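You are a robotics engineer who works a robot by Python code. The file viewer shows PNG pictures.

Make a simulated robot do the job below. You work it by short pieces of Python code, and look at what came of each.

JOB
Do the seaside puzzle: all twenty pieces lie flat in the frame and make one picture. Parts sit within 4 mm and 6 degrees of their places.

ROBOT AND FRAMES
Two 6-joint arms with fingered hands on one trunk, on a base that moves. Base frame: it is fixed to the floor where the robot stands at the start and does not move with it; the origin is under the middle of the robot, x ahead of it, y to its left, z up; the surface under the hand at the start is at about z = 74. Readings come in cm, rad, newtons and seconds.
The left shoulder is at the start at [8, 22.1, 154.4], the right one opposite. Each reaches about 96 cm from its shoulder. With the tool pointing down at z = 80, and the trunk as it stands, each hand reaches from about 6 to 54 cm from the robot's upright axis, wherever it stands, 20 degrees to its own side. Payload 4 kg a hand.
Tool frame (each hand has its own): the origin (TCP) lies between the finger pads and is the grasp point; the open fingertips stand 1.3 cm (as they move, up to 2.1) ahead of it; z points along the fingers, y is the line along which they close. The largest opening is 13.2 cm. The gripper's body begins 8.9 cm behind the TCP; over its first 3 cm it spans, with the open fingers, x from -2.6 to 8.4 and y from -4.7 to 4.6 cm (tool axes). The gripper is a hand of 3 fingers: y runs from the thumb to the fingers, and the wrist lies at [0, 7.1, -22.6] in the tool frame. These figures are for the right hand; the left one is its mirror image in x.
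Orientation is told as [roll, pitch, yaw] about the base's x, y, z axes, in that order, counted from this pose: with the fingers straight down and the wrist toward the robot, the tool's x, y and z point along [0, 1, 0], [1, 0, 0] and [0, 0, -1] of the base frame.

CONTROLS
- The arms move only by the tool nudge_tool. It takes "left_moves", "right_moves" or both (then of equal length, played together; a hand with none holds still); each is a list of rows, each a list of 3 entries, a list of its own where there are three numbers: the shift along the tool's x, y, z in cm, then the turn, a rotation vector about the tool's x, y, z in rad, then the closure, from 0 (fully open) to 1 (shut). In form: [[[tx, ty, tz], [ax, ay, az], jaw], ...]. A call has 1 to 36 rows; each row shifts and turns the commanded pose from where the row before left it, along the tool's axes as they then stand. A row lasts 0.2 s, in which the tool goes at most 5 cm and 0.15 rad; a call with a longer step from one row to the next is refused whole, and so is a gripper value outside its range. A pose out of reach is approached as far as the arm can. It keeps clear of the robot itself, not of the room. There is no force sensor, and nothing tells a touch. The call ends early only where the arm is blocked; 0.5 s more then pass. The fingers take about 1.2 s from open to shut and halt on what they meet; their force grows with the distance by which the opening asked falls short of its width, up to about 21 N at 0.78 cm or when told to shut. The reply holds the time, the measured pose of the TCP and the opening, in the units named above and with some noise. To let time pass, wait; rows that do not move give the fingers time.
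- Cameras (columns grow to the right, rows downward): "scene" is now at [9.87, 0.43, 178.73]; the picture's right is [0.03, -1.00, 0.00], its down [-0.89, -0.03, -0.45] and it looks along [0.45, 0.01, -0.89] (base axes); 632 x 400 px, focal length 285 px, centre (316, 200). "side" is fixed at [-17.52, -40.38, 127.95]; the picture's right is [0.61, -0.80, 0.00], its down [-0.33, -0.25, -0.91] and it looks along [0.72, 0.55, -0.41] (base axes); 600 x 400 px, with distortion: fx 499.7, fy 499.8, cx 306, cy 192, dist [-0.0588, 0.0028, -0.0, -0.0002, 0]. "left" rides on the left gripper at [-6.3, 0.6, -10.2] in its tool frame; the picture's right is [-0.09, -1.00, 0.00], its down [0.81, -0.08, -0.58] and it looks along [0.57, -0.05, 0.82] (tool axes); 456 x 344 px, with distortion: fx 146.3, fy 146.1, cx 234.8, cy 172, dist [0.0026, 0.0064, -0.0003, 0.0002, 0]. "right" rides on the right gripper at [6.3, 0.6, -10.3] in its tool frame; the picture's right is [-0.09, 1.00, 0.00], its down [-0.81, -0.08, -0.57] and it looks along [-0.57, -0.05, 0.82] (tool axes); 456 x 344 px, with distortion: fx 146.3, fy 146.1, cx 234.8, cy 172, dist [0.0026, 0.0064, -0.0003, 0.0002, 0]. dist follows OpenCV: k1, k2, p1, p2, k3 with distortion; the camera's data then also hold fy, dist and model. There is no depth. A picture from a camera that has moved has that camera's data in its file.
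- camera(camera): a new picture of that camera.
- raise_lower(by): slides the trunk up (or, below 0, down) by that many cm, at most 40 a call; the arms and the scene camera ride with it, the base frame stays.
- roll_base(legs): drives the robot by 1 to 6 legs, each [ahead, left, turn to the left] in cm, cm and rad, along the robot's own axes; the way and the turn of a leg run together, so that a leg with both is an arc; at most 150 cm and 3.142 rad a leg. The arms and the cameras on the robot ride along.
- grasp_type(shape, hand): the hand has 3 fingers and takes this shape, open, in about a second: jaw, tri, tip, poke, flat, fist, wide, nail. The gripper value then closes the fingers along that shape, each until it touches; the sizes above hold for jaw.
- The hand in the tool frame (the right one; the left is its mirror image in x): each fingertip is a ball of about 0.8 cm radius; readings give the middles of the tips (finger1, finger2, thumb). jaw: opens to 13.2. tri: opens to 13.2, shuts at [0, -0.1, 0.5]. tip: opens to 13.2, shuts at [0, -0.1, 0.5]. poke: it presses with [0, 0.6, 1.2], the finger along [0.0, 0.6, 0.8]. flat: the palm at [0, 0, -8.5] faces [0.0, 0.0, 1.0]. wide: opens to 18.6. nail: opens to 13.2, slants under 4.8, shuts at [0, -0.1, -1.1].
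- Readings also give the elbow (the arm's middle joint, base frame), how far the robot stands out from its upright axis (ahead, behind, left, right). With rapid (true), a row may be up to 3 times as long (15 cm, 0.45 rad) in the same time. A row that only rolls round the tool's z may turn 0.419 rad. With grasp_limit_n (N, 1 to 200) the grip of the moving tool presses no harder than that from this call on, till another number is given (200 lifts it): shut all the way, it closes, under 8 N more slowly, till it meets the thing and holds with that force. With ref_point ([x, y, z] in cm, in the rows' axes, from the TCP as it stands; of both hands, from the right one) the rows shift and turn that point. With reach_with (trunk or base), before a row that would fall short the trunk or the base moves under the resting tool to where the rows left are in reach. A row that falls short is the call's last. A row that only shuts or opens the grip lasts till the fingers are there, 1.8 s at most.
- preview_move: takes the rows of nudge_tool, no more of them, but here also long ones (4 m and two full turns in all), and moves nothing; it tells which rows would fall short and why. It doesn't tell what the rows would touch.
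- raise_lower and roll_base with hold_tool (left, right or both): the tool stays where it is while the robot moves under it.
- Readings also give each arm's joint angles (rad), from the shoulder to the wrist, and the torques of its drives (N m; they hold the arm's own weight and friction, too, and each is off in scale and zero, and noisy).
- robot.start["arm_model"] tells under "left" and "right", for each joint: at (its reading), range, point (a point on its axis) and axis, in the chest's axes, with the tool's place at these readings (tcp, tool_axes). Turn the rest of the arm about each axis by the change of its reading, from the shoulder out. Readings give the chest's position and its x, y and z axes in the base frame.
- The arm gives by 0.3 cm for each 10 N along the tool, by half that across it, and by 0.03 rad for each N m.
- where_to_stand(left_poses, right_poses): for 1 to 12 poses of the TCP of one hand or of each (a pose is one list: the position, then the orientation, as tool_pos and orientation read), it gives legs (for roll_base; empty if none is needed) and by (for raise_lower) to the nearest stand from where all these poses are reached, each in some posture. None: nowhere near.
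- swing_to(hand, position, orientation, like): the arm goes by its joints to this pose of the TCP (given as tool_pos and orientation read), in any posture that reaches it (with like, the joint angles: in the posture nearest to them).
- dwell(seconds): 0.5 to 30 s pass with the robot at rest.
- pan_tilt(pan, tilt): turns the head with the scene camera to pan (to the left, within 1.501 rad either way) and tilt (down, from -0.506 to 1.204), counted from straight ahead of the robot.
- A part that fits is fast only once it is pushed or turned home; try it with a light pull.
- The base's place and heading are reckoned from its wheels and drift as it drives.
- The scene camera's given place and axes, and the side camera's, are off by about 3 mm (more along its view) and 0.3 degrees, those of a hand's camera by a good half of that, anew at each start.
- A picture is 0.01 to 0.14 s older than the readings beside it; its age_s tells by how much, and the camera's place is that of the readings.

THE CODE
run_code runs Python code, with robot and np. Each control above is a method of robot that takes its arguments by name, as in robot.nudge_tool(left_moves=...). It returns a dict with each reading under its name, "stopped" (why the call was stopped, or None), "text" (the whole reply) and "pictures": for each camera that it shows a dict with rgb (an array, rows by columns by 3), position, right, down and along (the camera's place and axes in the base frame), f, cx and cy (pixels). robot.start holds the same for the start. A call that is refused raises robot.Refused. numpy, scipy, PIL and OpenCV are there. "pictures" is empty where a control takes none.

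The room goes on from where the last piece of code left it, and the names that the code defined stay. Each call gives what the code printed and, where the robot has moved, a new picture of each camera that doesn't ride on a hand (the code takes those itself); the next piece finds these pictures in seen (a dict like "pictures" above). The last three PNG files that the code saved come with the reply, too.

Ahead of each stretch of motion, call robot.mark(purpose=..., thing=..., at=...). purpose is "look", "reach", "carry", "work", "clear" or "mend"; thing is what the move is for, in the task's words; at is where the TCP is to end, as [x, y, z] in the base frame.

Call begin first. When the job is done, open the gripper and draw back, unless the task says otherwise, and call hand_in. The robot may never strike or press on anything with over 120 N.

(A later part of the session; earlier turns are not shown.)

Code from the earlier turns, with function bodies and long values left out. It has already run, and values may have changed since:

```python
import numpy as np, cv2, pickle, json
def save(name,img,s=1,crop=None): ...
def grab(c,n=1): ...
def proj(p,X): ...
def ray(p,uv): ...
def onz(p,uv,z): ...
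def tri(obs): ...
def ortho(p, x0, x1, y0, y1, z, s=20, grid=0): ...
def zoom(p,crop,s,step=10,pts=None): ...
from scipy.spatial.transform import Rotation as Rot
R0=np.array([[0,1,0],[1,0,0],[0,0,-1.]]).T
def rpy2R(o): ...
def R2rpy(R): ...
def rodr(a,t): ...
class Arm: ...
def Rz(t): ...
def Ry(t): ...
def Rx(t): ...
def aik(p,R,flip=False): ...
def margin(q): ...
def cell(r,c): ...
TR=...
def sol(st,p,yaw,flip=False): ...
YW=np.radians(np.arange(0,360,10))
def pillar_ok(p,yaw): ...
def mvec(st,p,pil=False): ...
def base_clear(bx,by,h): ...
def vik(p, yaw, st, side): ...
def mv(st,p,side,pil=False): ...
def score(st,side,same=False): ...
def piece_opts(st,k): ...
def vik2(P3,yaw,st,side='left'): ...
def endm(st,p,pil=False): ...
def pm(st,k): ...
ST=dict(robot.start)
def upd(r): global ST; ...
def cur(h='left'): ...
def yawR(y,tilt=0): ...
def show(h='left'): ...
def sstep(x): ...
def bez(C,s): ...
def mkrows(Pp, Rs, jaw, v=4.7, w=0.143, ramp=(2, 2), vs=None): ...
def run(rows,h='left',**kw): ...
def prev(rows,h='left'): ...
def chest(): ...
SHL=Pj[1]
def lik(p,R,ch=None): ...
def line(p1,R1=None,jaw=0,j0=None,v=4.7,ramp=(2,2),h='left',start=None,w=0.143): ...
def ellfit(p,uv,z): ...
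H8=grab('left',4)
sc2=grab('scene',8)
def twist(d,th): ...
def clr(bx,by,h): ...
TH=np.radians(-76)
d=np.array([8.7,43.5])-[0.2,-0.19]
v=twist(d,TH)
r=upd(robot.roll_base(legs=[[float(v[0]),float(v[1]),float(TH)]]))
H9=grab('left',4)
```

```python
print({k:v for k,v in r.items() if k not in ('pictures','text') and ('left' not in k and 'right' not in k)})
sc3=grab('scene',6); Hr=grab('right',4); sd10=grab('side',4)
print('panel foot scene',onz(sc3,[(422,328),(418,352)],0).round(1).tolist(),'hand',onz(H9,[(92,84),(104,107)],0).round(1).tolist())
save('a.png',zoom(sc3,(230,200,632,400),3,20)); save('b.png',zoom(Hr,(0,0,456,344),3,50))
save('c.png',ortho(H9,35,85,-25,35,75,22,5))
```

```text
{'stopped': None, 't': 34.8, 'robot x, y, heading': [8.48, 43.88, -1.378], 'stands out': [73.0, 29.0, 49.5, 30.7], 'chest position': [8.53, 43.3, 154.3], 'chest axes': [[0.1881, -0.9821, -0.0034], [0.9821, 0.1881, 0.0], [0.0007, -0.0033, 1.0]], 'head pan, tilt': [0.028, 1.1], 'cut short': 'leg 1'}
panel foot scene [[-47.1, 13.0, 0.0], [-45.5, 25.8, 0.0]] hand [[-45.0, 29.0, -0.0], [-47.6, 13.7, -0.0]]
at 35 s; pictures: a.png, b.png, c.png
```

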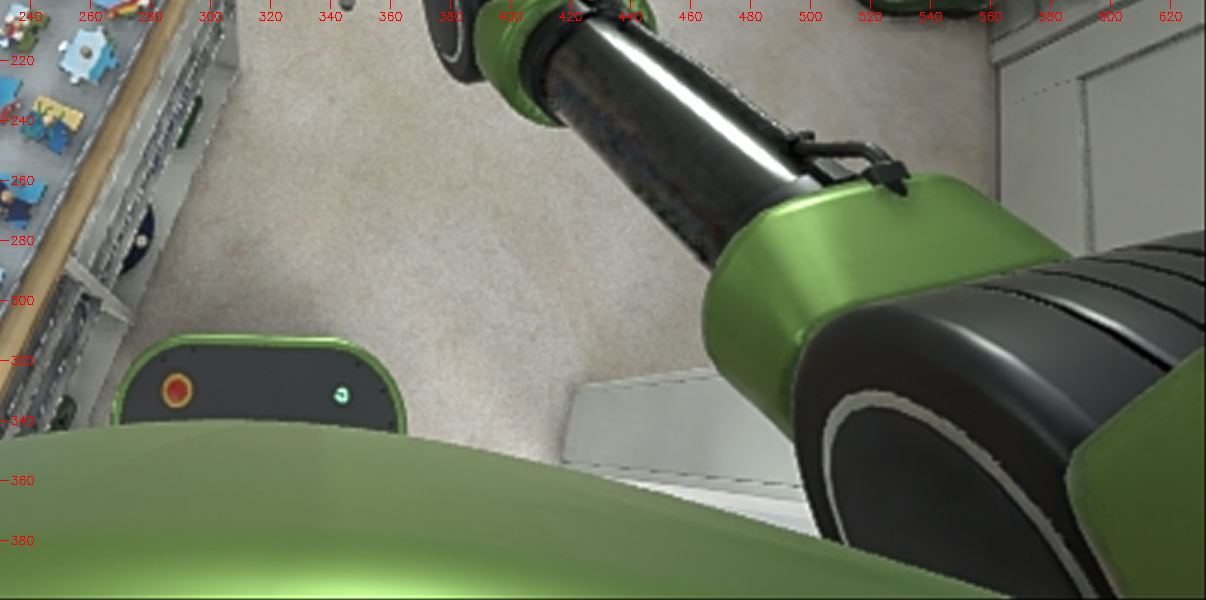

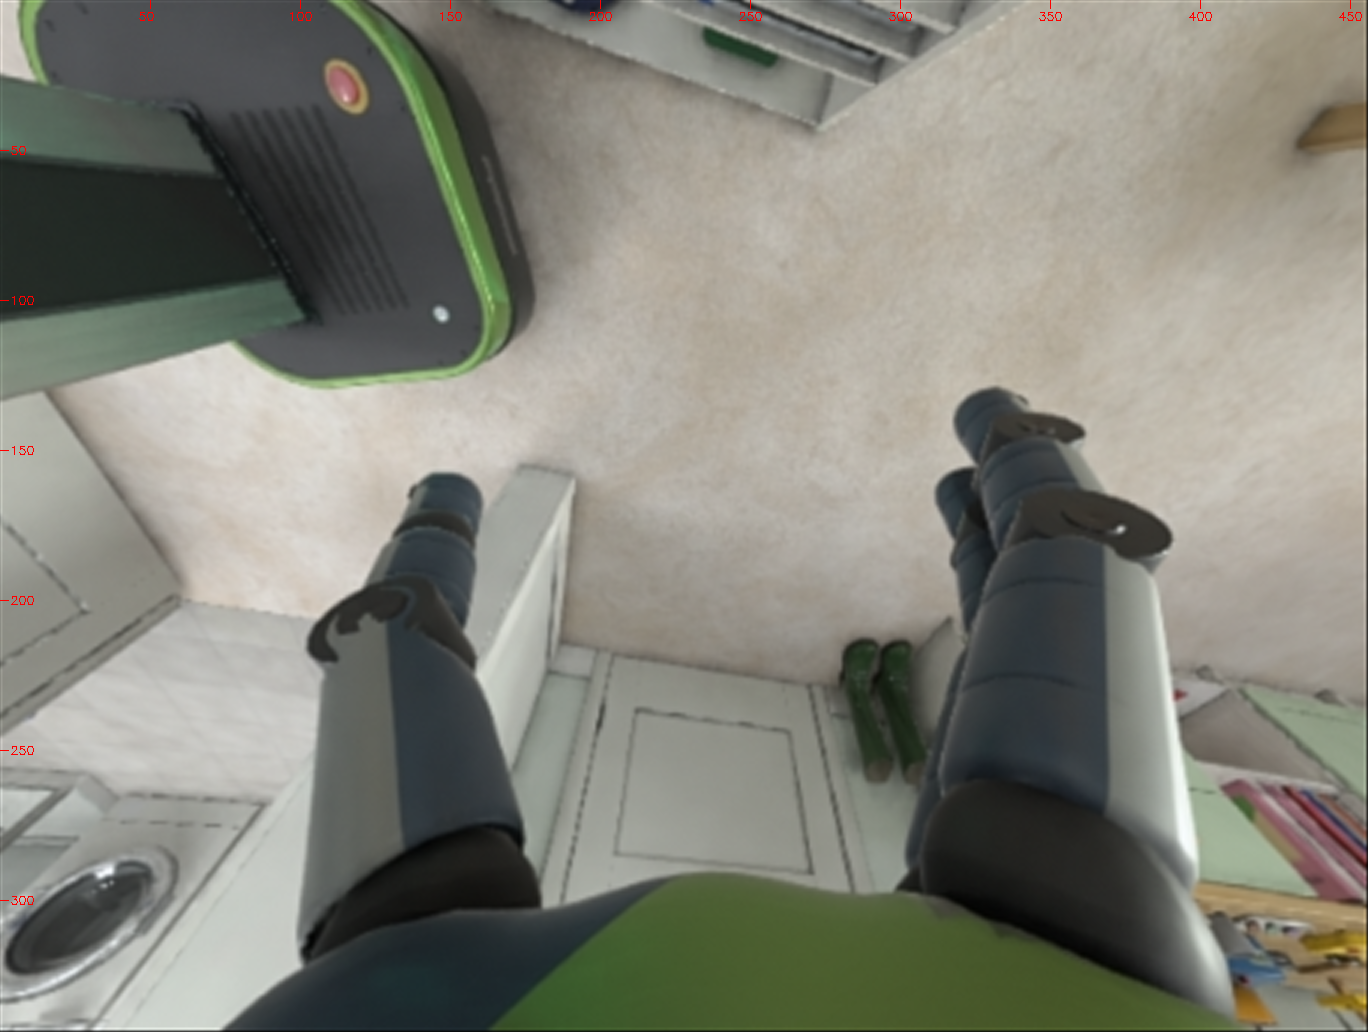

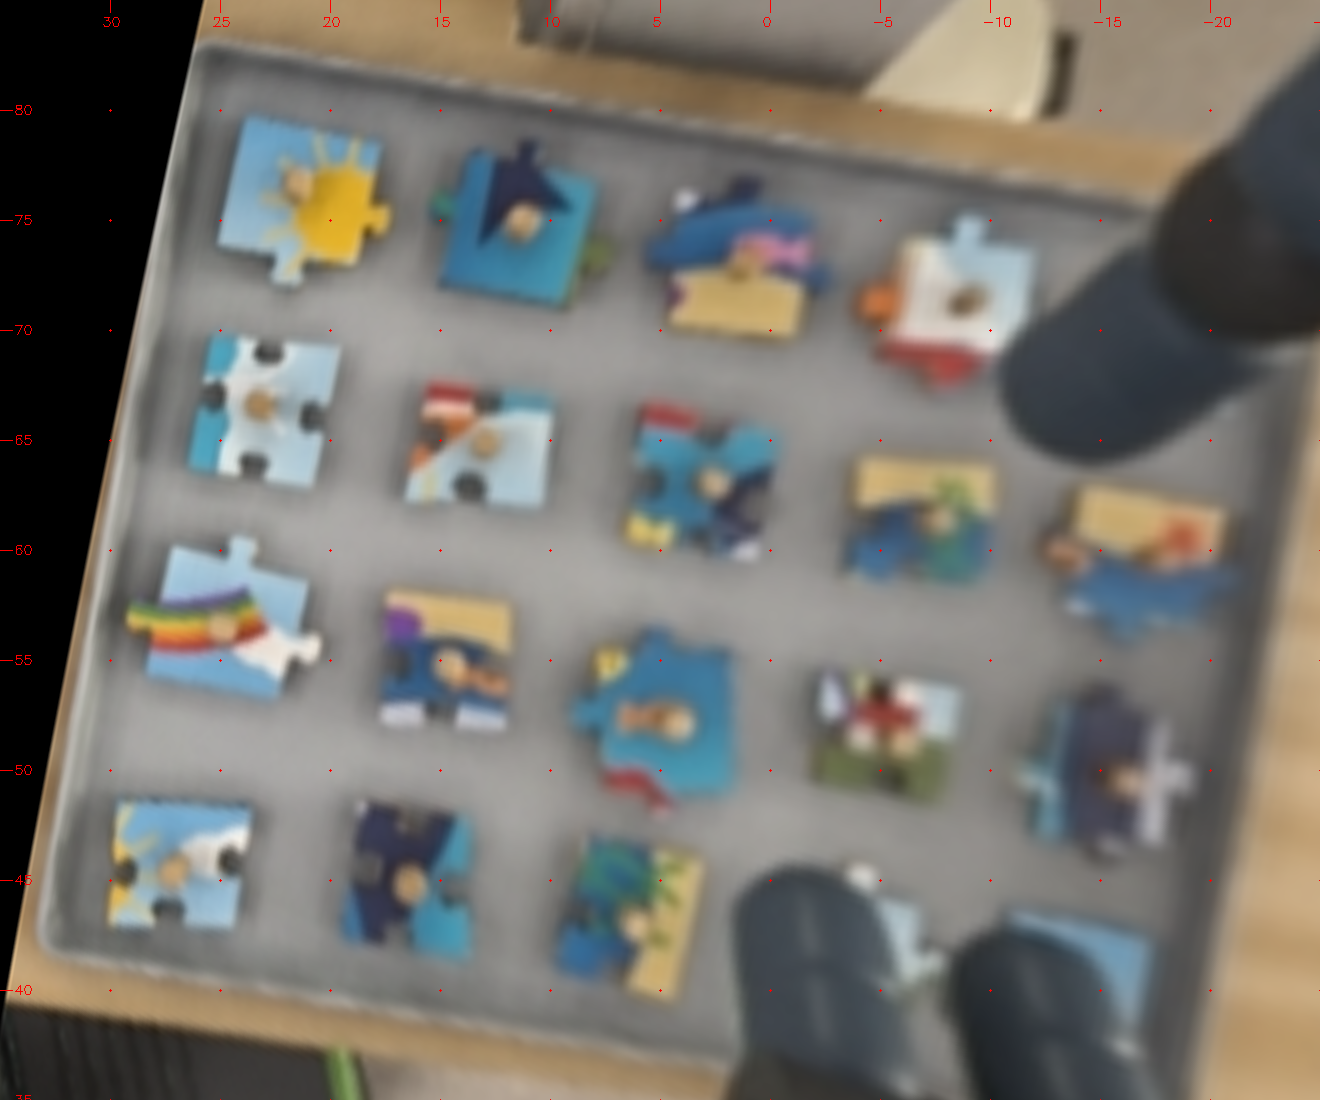

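```python
def o2n(p): return Rz(np.radians(-2.8))[:2,:2]@(np.array(p[:2],float)-[66,15])+[64.7,12.9]
TRo=dict(TR); TR={k:(*o2n(v),v[2]) for k,v in TRo.items()}
FC=o2n([89.1,50.0]); FA=-0.161; FU=np.array([np.cos(FA),np.sin(FA)]); FL=np.array([-np.sin(FA),np.cos(FA)])
NUTP=o2n([54.4,68.3]); print(FC,NUTP)
def pillar_d(w):
    o=Rz(np.radians(2.8))[:2,:2]@(np.array(w[:2])-[64.7,12.9])+[66,15]
    return np.hypot(max(0,82.5+0.104*o[1]-o[0]),max(0,o[1]-15,-7-o[1]))
def pillar_ok(p,yaw):
    R=Rz(yaw)@R0
    return all(pillar_d(np.array(p)+R@o)>r+1.5 for o,r in (([0,7.06,-22.6],6.5),([-6.3,0.6,-10],3)))
def segd(a,b,c0,c1):
    t=np.linspace(0,1,15)[:,None]; Q=a+(b-a)*t; z=np.clip(Q[:,2],c0,c1)
    return np.sqrt(((Q[:,:2]-NUTP)**2).sum(1)+(Q[:,2]-z)**2).min()
def chz(z): cp,cR=chest(); return np.array([cp[0],cp[1],z]),cR
def posem(p,R,zc):
    ch=chz(zc); s=lik(p,R,ch)
    if s is None: return -1,None
    q,E,W=s; S=ch[0]+ch[1]@SHL; dd=np.linalg.norm(W-S)
    nut=min(segd(S,E,98,112)-3-7,segd(E,W,98,112)-3-7,segd(E,W,74,98)-6.5-7,segd(S,E,74,98)-6.5-7)
    m=min(1.8675-abs(q[0]),q[1]+1.15,(71.5-dd)/10,2.565-q[3],2.007-abs(q[5]),2.86-abs(q[4]),3.0-abs(q[6]),(E[2]-87)/20,abs(q[5])-0.25,nut/15)
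    return m,q
def unwrap(p,yaw):
    cp,cR=chest(); S=cp+cR@SHL; W=np.array(p[:2])+7.06*np.array([np.cos(yaw),np.sin(yaw)])
    b=np.arctan2(*(W-S[:2])[::-1]); return (yaw-b-np.pi)%(2*np.pi)+b-np.pi
ZS=np.arange(120,142,2.); YW=np.radians(np.arange(0,360,10))
OPT={}
for k,(x,y,rot) in TR.items():
    c=cell(*k); o=[]
    for yw in YW:
        if not pillar_ok((x,y,77),yw): continue
        yp=yw+np.radians(rot)
        for z in ZS:
            m=min(posem([x,y,76.7],yawR(yw),z)[0],posem([x,y,82],yawR(yw),z)[0],posem([*c,76.9],yawR(yp),z)[0],posem([*c,81],yawR(yp),z)[0])
            if m>0.06: o.append((unwrap((x,y),yw),unwrap(c,yp),z,m))
    OPT[k]=np.array(o); print(k,len(o),np.round(OPT[k][:,3].max(),2),OPT[k][:,2].min(),OPT[k][:,2].max())
```

```text
[89.48216372 46.72978512] [55.71754154 66.70302445]
(0, 0) 14 0.18 124.0 130.0
(2, 4) 40 0.39 124.0 140.0
(3, 3) 63 0.44 126.0 140.0
(1, 1) 67 0.25 120.0 140.0
(0, 3) 5 0.19 120.0 122.0
(1, 2) 66 0.44 126.0 140.0
(1, 0) 21 0.2 126.0 138.0
(2, 1) 80 0.28 124.0 140.0
(3, 0) 84 0.24 122.0 140.0
(3, 1) 61 0.35 122.0 140.0
Traceback (most recent call last):
  File "code31", line 36, in <module>
    OPT[k]=np.array(o); print(k,len(o),np.round(OPT[k][:,3].max(),2),OPT[k][:,2].min(),OPT[k][:,2].max())
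                                                ~~~~~~^^^^^
IndexError: too many indices for array: array is 1-dimensional, but 2 were indexed
at 35 s; pictures: none, as the robot has not moved
```

```python
YW=np.radians(np.arange(0,360,5)); ZS=np.arange(118,143,2.)
MP={};MC={}
for k,(x,y,rot) in TR.items():
    c=cell(*k)
    MP[k]=np.array([[min(posem([x,y,76.7],yawR(w),z)[0],posem([x,y,81.5],yawR(w),z)[0]) if pillar_ok((x,y,77),w) else -1 for z in ZS] for w in YW])
    MC[k]=np.array([[min(posem([*c,76.9],yawR(w),z)[0],posem([*c,80.5],yawR(w),z)[0]) for z in ZS] for w in YW])
print('      ',' '.join('%4d'%z for z in ZS))
for k in sorted(TR):
    b=np.minimum(MP[k],np.roll(MC[k],-TR[k][2]//5,0)); print(k,' '.join('%4d'%(100*v) for v in b.max(0)),TR[k][2])
def dp(order,zstart=154,ystart=None,pstart=None,mmin=0.12):
    prevS=[(0.,ystart,zstart,np.array(pstart),[])]
    pen=lambda m: 40*max(0,0.25-m)
    zc=lambda a,b: 0 if a==b else 14+abs(a-b)*0.3
    for k in order:
        x,y,rot=TR[k]; c=cell(*k); P1=np.array([x,y]); new=[]
        pc=np.array([s[0] for s in prevS]); py=np.array([s[1] for s in prevS]); pz=np.array([s[2] for s in prevS]); d0=np.linalg.norm(prevS[0][3]-P1)/4.7+3; d1=np.linalg.norm(c-P1)/4.7+3
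        for i,w in enumerate(YW):
            i2=(i+rot//5)%72
            if MP[k][i].max()<mmin or MC[k][i2].max()<mmin: continue
            u1=unwrap(P1,w); u2=unwrap(c,YW[i2]); cands=[]
            for j,z in enumerate(ZS):
                if MP[k][i,j]<mmin: continue
                cs=pc+np.maximum(d0,np.abs(py-u1)/0.143)+2*np.abs(py-u1)+np.where(pz==z,0,14+0.3*np.abs(pz-z)); a=cs.argmin()
                cands.append((cs[a]+pen(MP[k][i,j]),z,a,MP[k][i,j]))
            for j,z2 in enumerate(ZS):
                if MC[k][i2,j]<mmin: continue
                b=min(cands,key=lambda t:t[0]+zc(t[1],z2))
                new.append((b[0]+zc(b[1],z2)+pen(MC[k][i2,j])+max(d1,abs(u2-u1)/0.143)+2*abs(u2-u1),u2,z2,c,prevS[b[2]][4]+[(k,round(np.degrees(u1)),b[1],round(np.degrees(u2)),z2,round(b[3],2),round(MC[k][i2,j],2))]))
        prevS=new
    return min(prevS,key=lambda s:s[0])
p,Rc=cur(); y0=unwrap(p,ST['left_orientation'][2])
orders={'A':[(r,c) for r in (3,2,1,0) for c in (4,3,2,1,0)],'B':[(r,c) for r in (3,2,1,0) for c in ((4,3,2,1,0) if r in(3,1) else (0,1,2,3,4))],
 'C':[(r,c) for r in (3,2,1,0) for c in ((4,3,2,1,0) if r!=0 else (0,1,2,3,4))],'D':[(r,c) for r in (3,2,1,0) for c in range(5)]}
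for n,o in orders.items():
    b=dp(o,154,y0,p[:2]); print(n,round(b[0],1))
    if n in 'C':
        for t in b[4]: print('   ',[v if isinstance(v,tuple) else float(v) for v in t])
```

```text
118  120  122  124  126  128  130  132  134  136  138  140  142
(0, 0)  -11   -4    2   10   17   15    8    0 -100 -100 -100 -100 -100 0
(0, 1)  -23  -14   -7   -2    2    7   12   16    9    0 -100 -100 -100 0
(0, 2)  -33  -22  -12   -2    7    6    4    0   -1   -5  -12 -100 -100 180
(0, 3)   19   18   12    5   -1 -100 -100 -100 -100 -100 -100 -100 -100 -90
(0, 4)   -3    2   11   18   26   35   43   41   34   26   17    7   -3 0
(1, 0)  -20  -13   -5    2   11   20   22   20   17   13    7    2 -100 180
(1, 1)   10   18   24   24   26   24   24   24   24   25   23   14    2 0
(1, 2)  -26  -18   -9   -1    6   16   26   36   44   44   43   34   24 90
(1, 3)  -18  -11   -4    3   12   20   29   39   41   42   42   42   32 0
(1, 4)   -9   -2    4    9   15   24   33   42   49   51   52   46   37 0
(2, 0)  -23  -15   -7    0    9   18   27   28   28   27   26   25   23 180
(2, 1)  -11   -4    2    7   14   21   21   21   22   25   30   30   31 0
(2, 2)    1    5    8   12   15   19   23   23   23   23   23   15    3 -90
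(2, 3)  -31  -19   -7    2   11   19   24   28   33   39   41   46   50 90
(2, 4)  -15   -8    0    8   16   25   26   28   30   32   37   39   38 90
(3, 0)   -5    2   10   19   24   24   24   24   24   24   24   24   24 180
(3, 1)   -3    3   10   17   25   34   34   34   34   35   25   15    4 180
(3, 2)  -30  -21  -12   -3    6   16   26   35   40   45   46   46   46 180
(3, 3)  -18  -10   -2    5   13   22   31   38   42   44   39   38   38 0
(3, 4)  -29  -21  -12   -2    5    9   13   17   21   26   30   35   39 -90
A 979.6
B 996.1
C 996.4
    [(3, 4), 10.0, 142.0, -80.0, 142.0, 0.13, 0.21]
    [(3, 3), -125.0, 136.0, -125.0, 136.0, 0.25, 0.57]
    [(3, 2), 75.0, 136.0, -105.0, 136.0, 0.45, 0.46]
    [(3, 1), 80.0, 136.0, -100.0, 136.0, 0.27, 0.34]
    [(3, 0), 35.0, 136.0, -145.0, 136.0, 0.32, 0.15]
    [(2, 4), -195.0, 136.0, -105.0, 136.0, 0.26, 0.38]
    [(2, 3), -175.0, 136.0, -85.0, 136.0, 0.37, 0.26]
    [(2, 2), 20.0, 136.0, -70.0, 136.0, 0.25, 0.21]
    [(2, 1), 90.0, 136.0, 90.0, 136.0, 0.63, 0.14]
    [(2, 0), 70.0, 136.0, -110.0, 136.0, 0.55, 0.26]
    [(1, 4), -165.0, 136.0, -165.0, 136.0, 0.29, 0.33]
    [(1, 3), -165.0, 136.0, -165.0, 136.0, 0.14, 0.21]
    [(1, 2), -185.0, 136.0, -95.0, 128.0, 0.3, 0.35]
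    [(1, 1), -145.0, 128.0, -145.0, 128.0, 0.25, 0.34]
    [(1, 0), 75.0, 128.0, -105.0, 128.0, 0.2, 0.3]
    [(0, 0), -150.0, 128.0, -150.0, 128.0, 0.25, 0.15]
    [(0, 1), -150.0, 130.0, -150.0, 130.0, 0.12, 0.24]
    [(0, 2), 85.0, 130.0, -95.0, 120.0, 0.22, 0.24]
    [(0, 3), -185.0, 120.0, 85.0, 120.0, 0.24, 0.18]
    [(0, 4), 80.0, 126.0, 80.0, 122.0, 0.19, 0.19]
D 970.0
at 35 s; pictures: none, as the robot has not moved
```

```python
print(np.degrees(y0))
for n in 'AD':
    b=dp(orders[n],154,y0,p[:2],mmin=0.14); print(n,round(b[0],1))
    for t in b[4]: print('   ',[v if isinstance(v,tuple) else float(v) for v in t])
```

```text
-196.47784526966305
A 997.4
    [(3, 4), 15.0, 142.0, -75.0, 142.0, 0.19, 0.17]
    [(3, 3), -135.0, 138.0, -135.0, 138.0, 0.25, 0.56]
    [(3, 2), 70.0, 138.0, -110.0, 138.0, 0.44, 0.46]
    [(3, 1), 95.0, 138.0, -85.0, 138.0, 0.24, 0.35]
    [(3, 0), 50.0, 138.0, -130.0, 138.0, 0.5, 0.18]
    [(2, 4), -195.0, 138.0, -105.0, 138.0, 0.27, 0.42]
    [(2, 3), -170.0, 138.0, -80.0, 138.0, 0.36, 0.26]
    [(2, 2), 20.0, 138.0, -70.0, 138.0, 0.14, 0.21]
    [(2, 1), -140.0, 138.0, -140.0, 138.0, 0.25, 0.32]
    [(2, 0), 40.0, 138.0, -140.0, 138.0, 0.28, 0.21]
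    [(1, 4), -160.0, 138.0, -160.0, 138.0, 0.29, 0.46]
    [(1, 3), -165.0, 138.0, -165.0, 138.0, 0.18, 0.22]
    [(1, 2), -185.0, 132.0, -95.0, 132.0, 0.27, 0.3]
    [(1, 1), -155.0, 132.0, -155.0, 132.0, 0.18, 0.17]
    [(1, 0), 65.0, 132.0, -115.0, 132.0, 0.21, 0.23]
    [(0, 4), -170.0, 132.0, -170.0, 132.0, 0.18, 0.22]
    [(0, 3), -185.0, 120.0, 85.0, 120.0, 0.24, 0.18]
    [(0, 2), 85.0, 130.0, -95.0, 120.0, 0.22, 0.24]
    [(0, 1), -150.0, 134.0, -150.0, 128.0, 0.23, 0.31]
    [(0, 0), -150.0, 128.0, -150.0, 128.0, 0.25, 0.15]
D 971.6
    [(3, 0), -225.0, 138.0, -45.0, 138.0, 0.15, 0.14]
    [(3, 1), 100.0, 138.0, -80.0, 138.0, 0.26, 0.35]
    [(3, 2), 55.0, 138.0, -125.0, 138.0, 0.27, 0.44]
    [(3, 3), -145.0, 138.0, -145.0, 138.0, 0.35, 0.54]
    [(3, 4), -180.0, 138.0, 90.0, 138.0, 0.36, 0.3]
    [(2, 0), 70.0, 138.0, -110.0, 138.0, 0.6, 0.26]
    [(2, 1), -140.0, 138.0, -140.0, 138.0, 0.25, 0.32]
    [(2, 2), 20.0, 138.0, -70.0, 138.0, 0.14, 0.21]
    [(2, 3), -185.0, 138.0, -95.0, 138.0, 0.43, 0.4]
    [(2, 4), -175.0, 138.0, -85.0, 138.0, 0.67, 0.24]
    [(1, 0), 55.0, 138.0, -125.0, 130.0, 0.23, 0.28]
    [(1, 1), -150.0, 130.0, -150.0, 130.0, 0.22, 0.26]
    [(1, 2), -180.0, 130.0, -90.0, 130.0, 0.27, 0.34]
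    [(1, 3), -165.0, 142.0, -165.0, 142.0, 0.27, 0.26]
    [(1, 4), -165.0, 142.0, -165.0, 142.0, 0.43, 0.38]
    [(0, 0), -150.0, 142.0, -150.0, 126.0, 0.72, 0.21]
    [(0, 1), -150.0, 132.0, -150.0, 132.0, 0.17, 0.15]
    [(0, 2), 80.0, 132.0, -100.0, 120.0, 0.22, 0.3]
    [(0, 3), -185.0, 120.0, 85.0, 120.0, 0.24, 0.18]
    [(0, 4), 80.0, 126.0, 80.0, 122.0, 0.19, 0.19]
at 35 s; pictures: none, as the robot has not moved
```

```python
robot.mark(purpose='reach',thing='bottom-left corner piece (seaweed and sand) in the tray',at=[61,-7.3,76.7])
r=upd(robot.raise_lower(by=-16.3)); show(); print(r['text'])
H10=grab('left',8)
save('a.png',zoom(H10,(60,0,420,240),4,50)); save('b.png',ortho(H10,38,82,-22,28,75,28,5))
```

```text
t 37.3 left [58.21, 11.52, 99.32] [-0.004, 0.0, 2.854] open 4.56 q [0.454, 0.049, 0.0, 2.29, -0.401, -1.733, -2.691] chest [8.59, 43.56, 138.25]
t: 37.3
left_tool_pos: [58.21, 11.52, 99.32]
left_orientation: [-0.004, 0.0, 2.854]
left_opening: 4.56
left_shape: jaw
left_fingertips: [[-1.21, 3.13, 0.58], [1.13, 2.98, 0.56], [0.04, -3.21, 0.38]]
left_joint angles: [0.454, 0.049, 0.0, 2.29, -0.401, -1.733, -2.691]
left_joint torques: [-0.18, 7.87, -0.12, 6.09, -0.2, 0.53, 0.06]
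left_elbow: [34.75, 35.59, 100.9]
right_tool_pos: [11.26, -16.53, 78.24]
right_orientation: [-0.002, 0.002, -1.381]
right_opening: 13.17
right_shape: jaw
right_fingertips: [[1.18, 7.39, 0.47], [-1.18, 7.36, 0.42], [-0.03, -7.49, 0.39]]
right_joint angles: [-0.227, 0.728, 0.0, 0.604, 0.159, -2.011, 0.244]
right_joint torques: [-2.04, 24.94, 0.34, 7.41, 0.0, -0.45, 0.07]
right_elbow: [-0.52, 6.52, 112.63]
trunk travel left (down, up): [-63.4, 20.6]
robot x, y, heading: [8.48, 43.88, -1.377]
stands out: [72.9, 29.0, 49.6, 30.6]
chest position: [8.59, 43.56, 138.25]
chest axes: [[0.1883, -0.9821, -0.0028], [0.9821, 0.1883, -0.0007], [0.0012, -0.0026, 1.0]]
head pan, tilt: [0.028, 1.1]
at 37 s; pictures: scene, side, a.png, b.png
```

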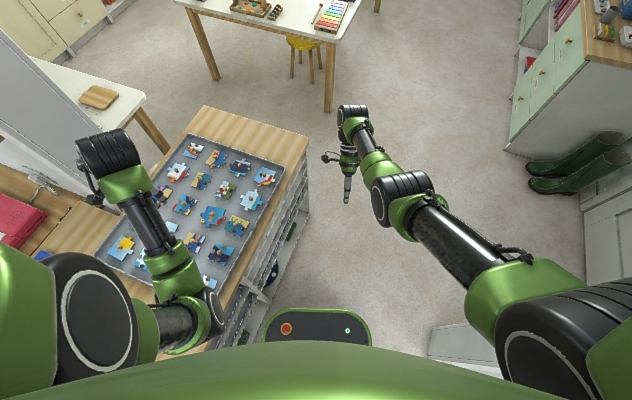

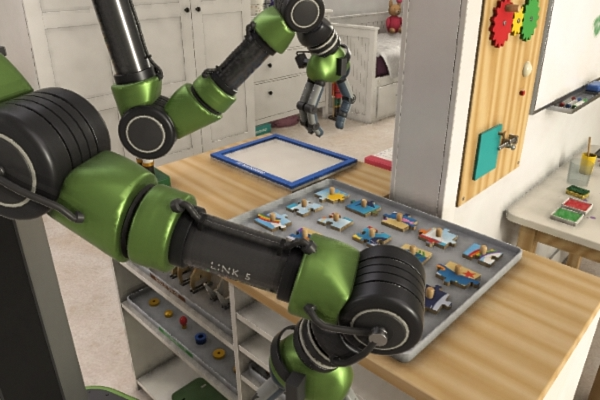

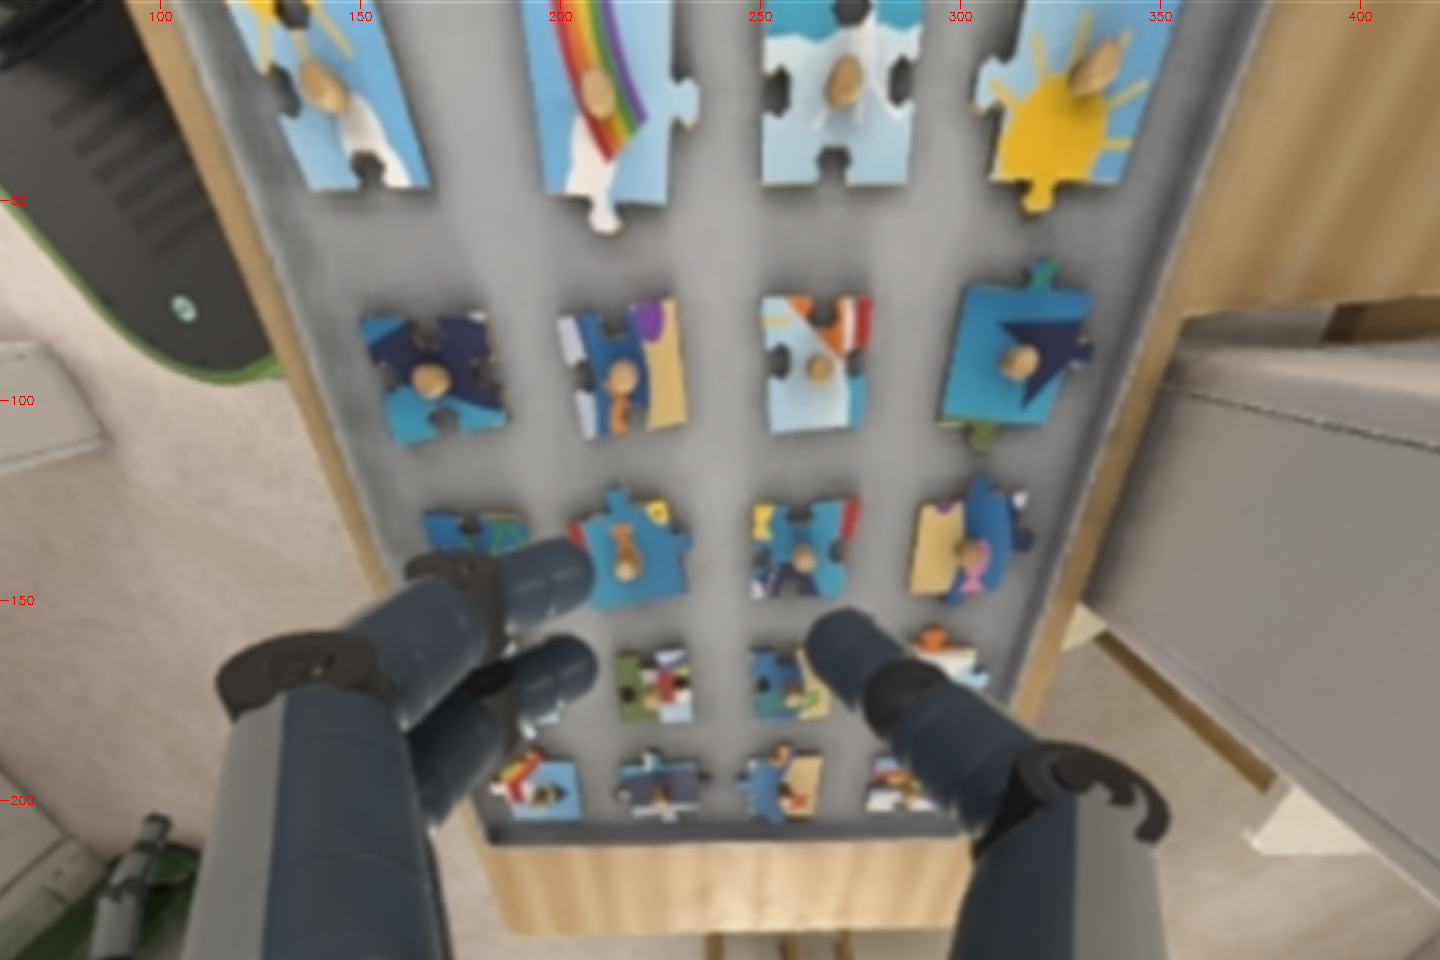

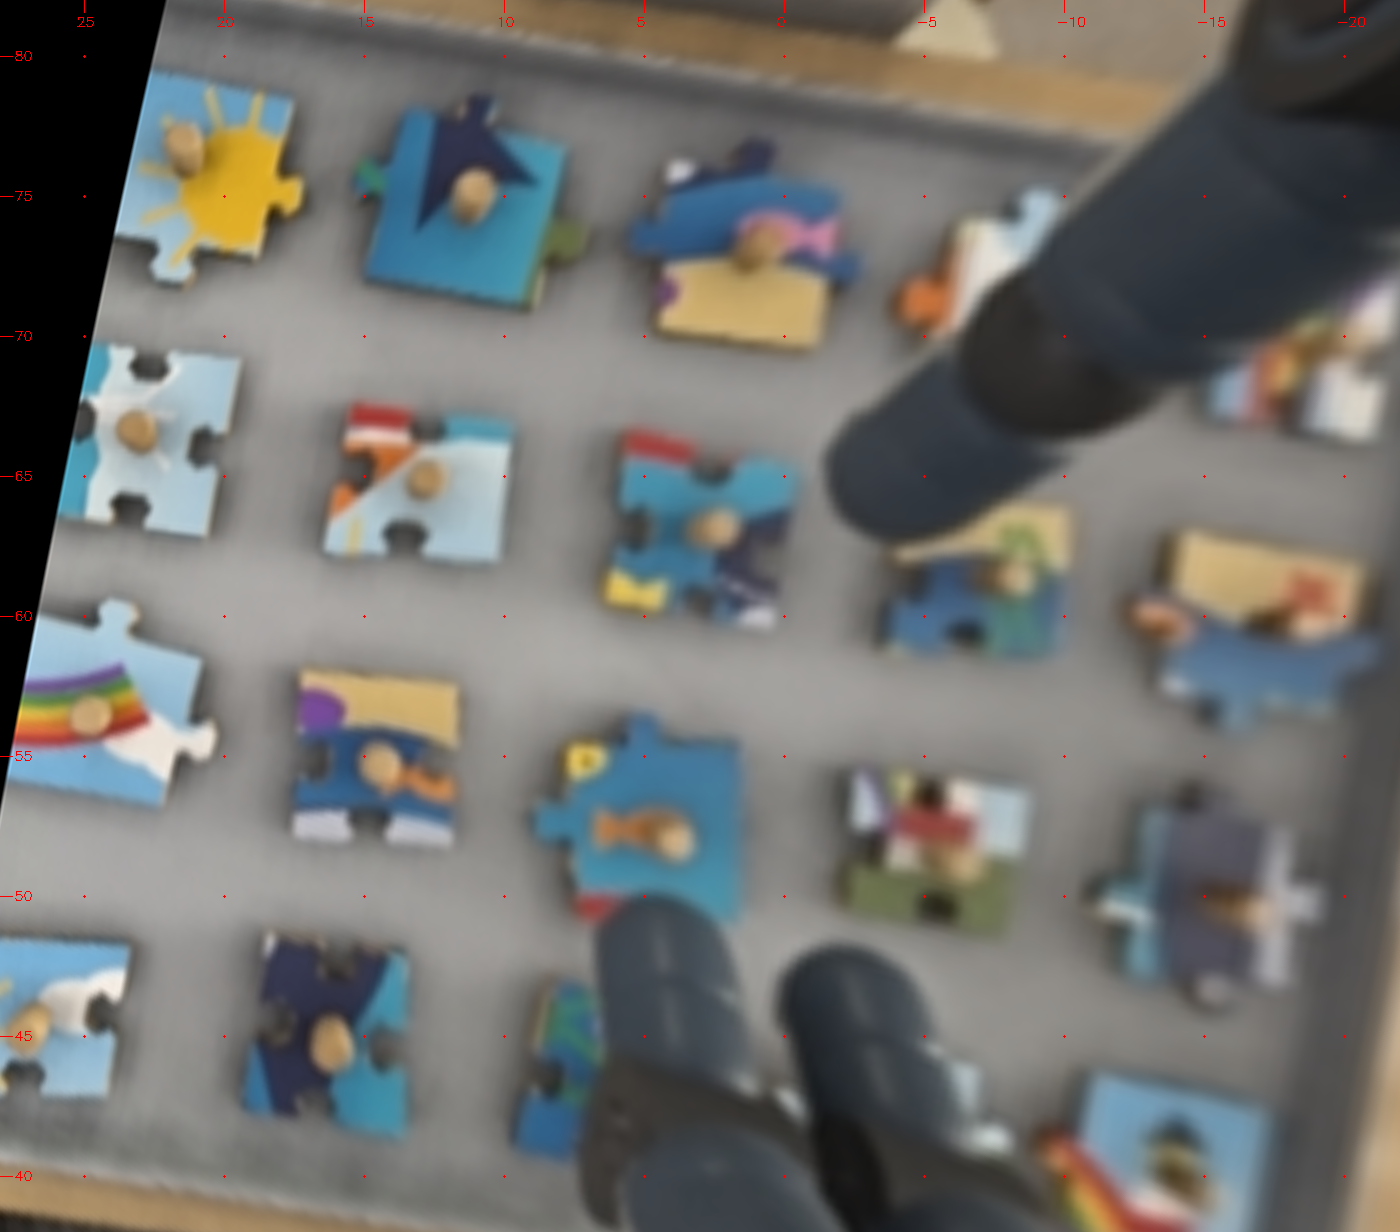

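```python
from scipy.ndimage import gaussian_filter1d, maximum_filter1d
def curyaw():
    p,Rc=cur(); return unwrap(p,ST['left_orientation'][2])
def ramp01(u,e=0.15):
    u=np.clip(u,0,1); k=1/(1-e)
    return np.where(u<e,k*u*u/(2*e),np.where(u>1-e,1-k*(1-u)**2/(2*e),k*(u-e/2)))
def transit(p1,yaw1,jaw0,jaw1,up0=7,up1=3,R1=None,zc=None,rot0=0.07,jw=(0.15,0.7),verbose=True,ramp=(2,2),mid=None):
    p0,Rc=cur(); y0=curyaw(); p1=np.array(p1,float); y1=unwrap(p1,yaw1); n=120; s=np.linspace(0,1,n)
    zc=ST['chest position'][2] if zc is None else zc; ch=chz(zc)
    U=np.array([0,0,1.]); C=[p0,p0+up0*U,p0+up0*U,p1+up1*U,p1+up1*U,p1]
    Pp=bez(C,s)
    if mid is not None: Pp=Pp+np.outer(np.sin(np.pi*sstep(s))**2,mid)
    f=ramp01((s-rot0)/(0.98-rot0)); yy=y0+(y1-y0)*f
    E0=Rot.from_matrix(yawR(y0).T@Rc).as_rotvec(); E1=np.zeros(3) if R1 is None else Rot.from_matrix(yawR(y1).T@R1).as_rotvec()
    need=np.zeros(n)
    for i in range(n):
        for t in np.arange(0,0.8,0.02):
            q=lik(Pp[i],yawR(yy[i],TS*t),ch)
            if q is not None and abs(q[0][5])<2.007-0.09: need[i]=t; break
    tl=need.copy()
    if need.max()>0:
        tl=gaussian_filter1d(maximum_filter1d(need,21),6,mode='nearest'); tl=np.maximum(tl*np.minimum(sstep(s/0.15),sstep((1-s)/0.12)),need)
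        tl[0]=tl[-1]=0
    Pp[:,2]+=4.5*np.sin(tl)
    Rs=[yawR(yy[i],TS*tl[i])@Rot.from_rotvec(E0*(1-f[i])+E1*f[i]).as_matrix() for i in range(n)]
    ms=[posem(Pp[i],Rs[i],zc) for i in range(0,n,3)]; m=min(x[0] for x in ms)
    qs=np.array([x[1] for x in ms if x[1] is not None]); jump=np.abs(np.diff(qs,axis=0)).max()
    pil=min(pillar_d(Pp[i]+Rs[i]@np.array(o))-rr for i in range(n) for o,rr in (([0,7.06,-22.6],6.5),([-6.3,0.6,-10],3),([0,0,-10],5)))
    rows=mkrows(Pp,Rs,jaw0+(jaw1-jaw0)*sstep((s-jw[0])/(jw[1]-jw[0])),ramp=ramp)
    if verbose: print('transit: %d rows, yaw %.0f->%.0f, tilt %.2f, min margin %.2f (at %d/40), jump %.2f, pillar %.1f, zmax %.1f'%(len(rows),np.degrees(y0),np.degrees(y1),tl.max(),m,np.argmin([x[0] for x in ms]),jump,pil,Pp[:,2].max()))
    return rows,dict(m=m,jump=jump,pil=pil)
# sign of the tilt that stands the flange upright
TS=1 if (yawR(0,0.2)@[0,-0.643,0.766])[2]<(yawR(0,0)@[0,-0.643,0.766])[2] else -1
print(TS,TR[(3,0)])
JH=0.585
rows,inf=transit([61.1,-7.3,82],np.radians(-225),0.66,JH,up0=-2,up1=4,rot0=0); t=prev(rows); print(t)
if t.startswith('every'):
    r=run(rows); show()
    G=grab('left',8); save('a.png',zoom(G,(60,0,420,240),4,50)); save('b.png',ortho(G,53,70,-16,2,75.1,60,2))
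```

```text
-1 (np.float64(61.11633869304089), np.float64(-7.148874572828374), 180)
transit: 8 rows, yaw -196->-225, tilt 0.00, min margin 0.16 (at 38/40), jump 0.04, pillar 12.3, zmax 99.3
every row is in reach
left fingertips at the last pose, as now bent (base frame): [[59.9, -4.2, 81.4], [58.2, -6.0, 81.4], [63.5, -9.5, 81.5]]
t 39.8 left [61.03, -7.15, 81.82] [0.007, 0.002, 2.359] open 5.45 q [0.337, 0.284, 0.0, 1.436, -0.188, -1.044, -2.838] chest [8.61, 43.51, 138.25]
at 40 s; pictures: scene, side, a.png, b.png
```

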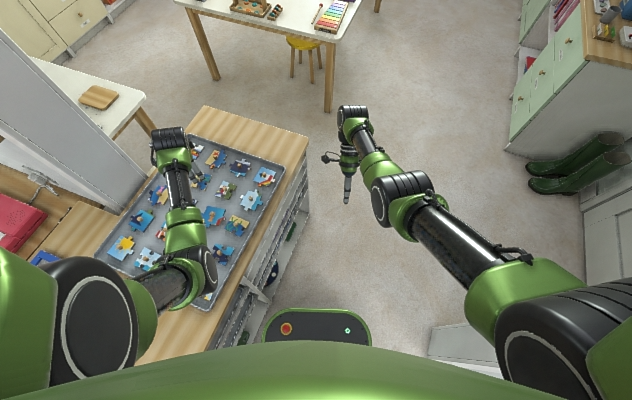

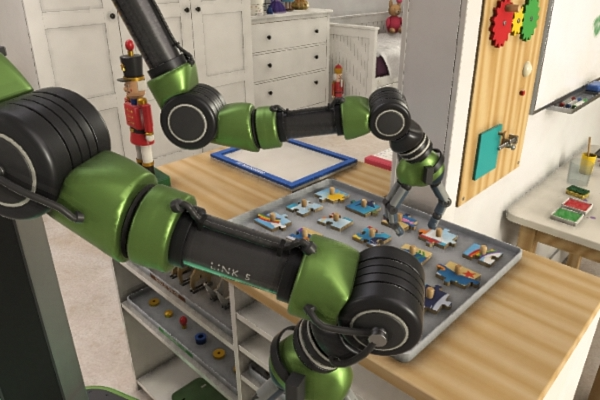

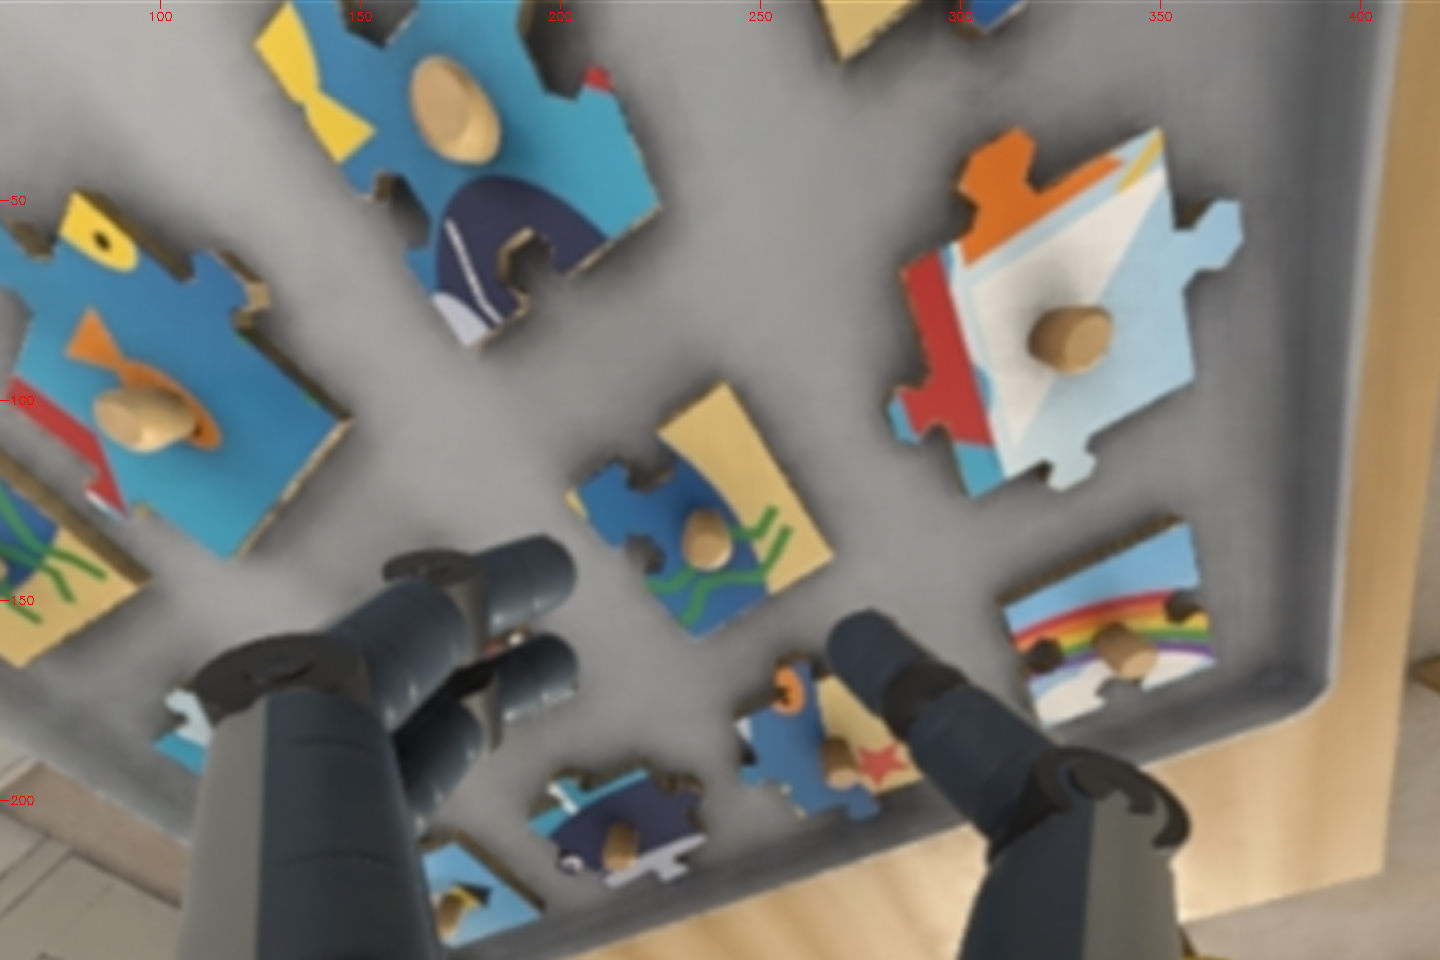

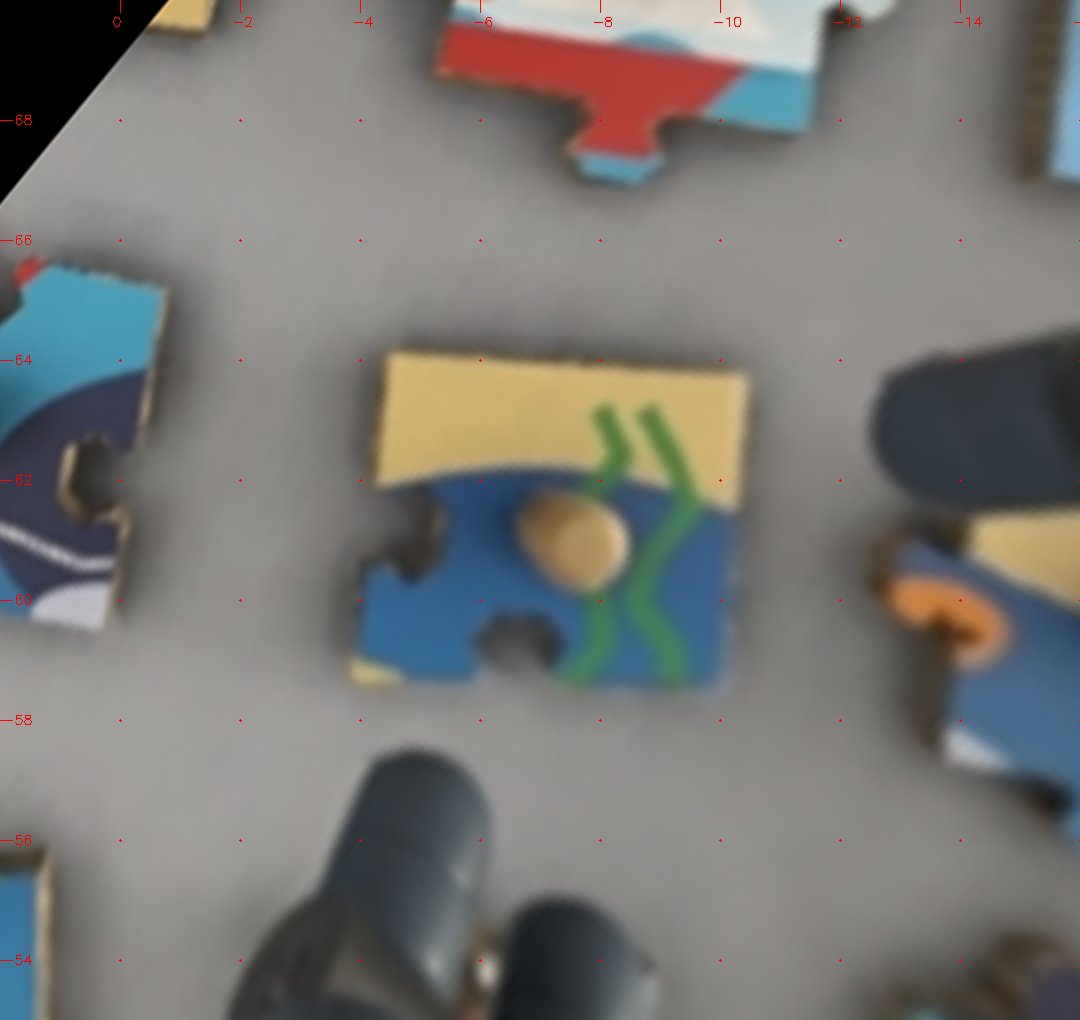

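```python
IMG={'H9':H9,'H10':H10,'G30':G}
def ecc(a,b,mode=cv2.MOTION_AFFINE,mask=None):
    W=np.eye(2,3,dtype=np.float32)
    ga,gb=[cv2.GaussianBlur((x.astype(np.float32)@np.array([1,0.2,-1],np.float32)),(0,0),2) for x in(a,b)]
    cc,W=cv2.findTransformECC(ga,gb,W,mode,(3,100,1e-6),mask,1); return cc,W
for nm,(cx,cy) in {'T12':(63,3),'T13':(61.2,-7.2),'T22':(52.5,4)}.items():
    for z in (74.6,75.1,75.6):
        a=ortho(G,cx-4,cx+4,cy-4,cy+4,z,20); o=[]
        for p_ in (H10,H9):
            b=ortho(p_,cx-4,cx+4,cy-4,cy+4,z,20)
            try:
                cc,W=ecc(a,b); c=np.array([80,80,1]); d=(W@c-c[:2])/20; o.append((round(cc,2),'dx %.2f dy %.2f'%(-d[1],-d[0]),'scale %.3f'%np.sqrt(np.linalg.det(W[:,:2]))))
            except Exception as e: o.append('fail')
        print(nm,z,o)
save('a.png',ortho(G,66,77,-14.5,-3,75.1,90,1)); save('b.png',ortho(G,58.5,67.5,-1.5,7,75.1,100,1))
```

```text
T12 74.6 [(0.68, 'dx 0.24 dy -0.58', 'scale 1.028'), 'fail']
T12 75.1 [(0.68, 'dx 0.12 dy -0.16', 'scale 1.043'), 'fail']
T12 75.6 [(0.69, 'dx -0.00 dy 0.21', 'scale 1.059'), 'fail']
T13 74.6 [(0.81, 'dx 0.15 dy -0.78', 'scale 0.914'), (0.92, 'dx 0.18 dy 0.20', 'scale 1.008')]
T13 75.1 [(0.8, 'dx 0.01 dy -0.42', 'scale 0.916'), (0.92, 'dx 0.05 dy 0.29', 'scale 1.026')]
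T13 75.6 [(0.79, 'dx -0.13 dy -0.10', 'scale 0.922'), (0.92, 'dx -0.08 dy 0.37', 'scale 1.044')]
T22 74.6 [(0.84, 'dx 0.39 dy -0.23', 'scale 0.983'), (0.86, 'dx 0.40 dy -0.02', 'scale 0.973')]
T22 75.1 [(0.84, 'dx 0.13 dy 0.15', 'scale 0.998'), (0.86, 'dx 0.09 dy 0.29', 'scale 0.998')]
T22 75.6 [(0.83, 'dx -0.14 dy 0.53', 'scale 1.011'), (0.86, 'dx -0.22 dy 0.61', 'scale 1.018')]
at 40 s; pictures: a.png, b.png
```

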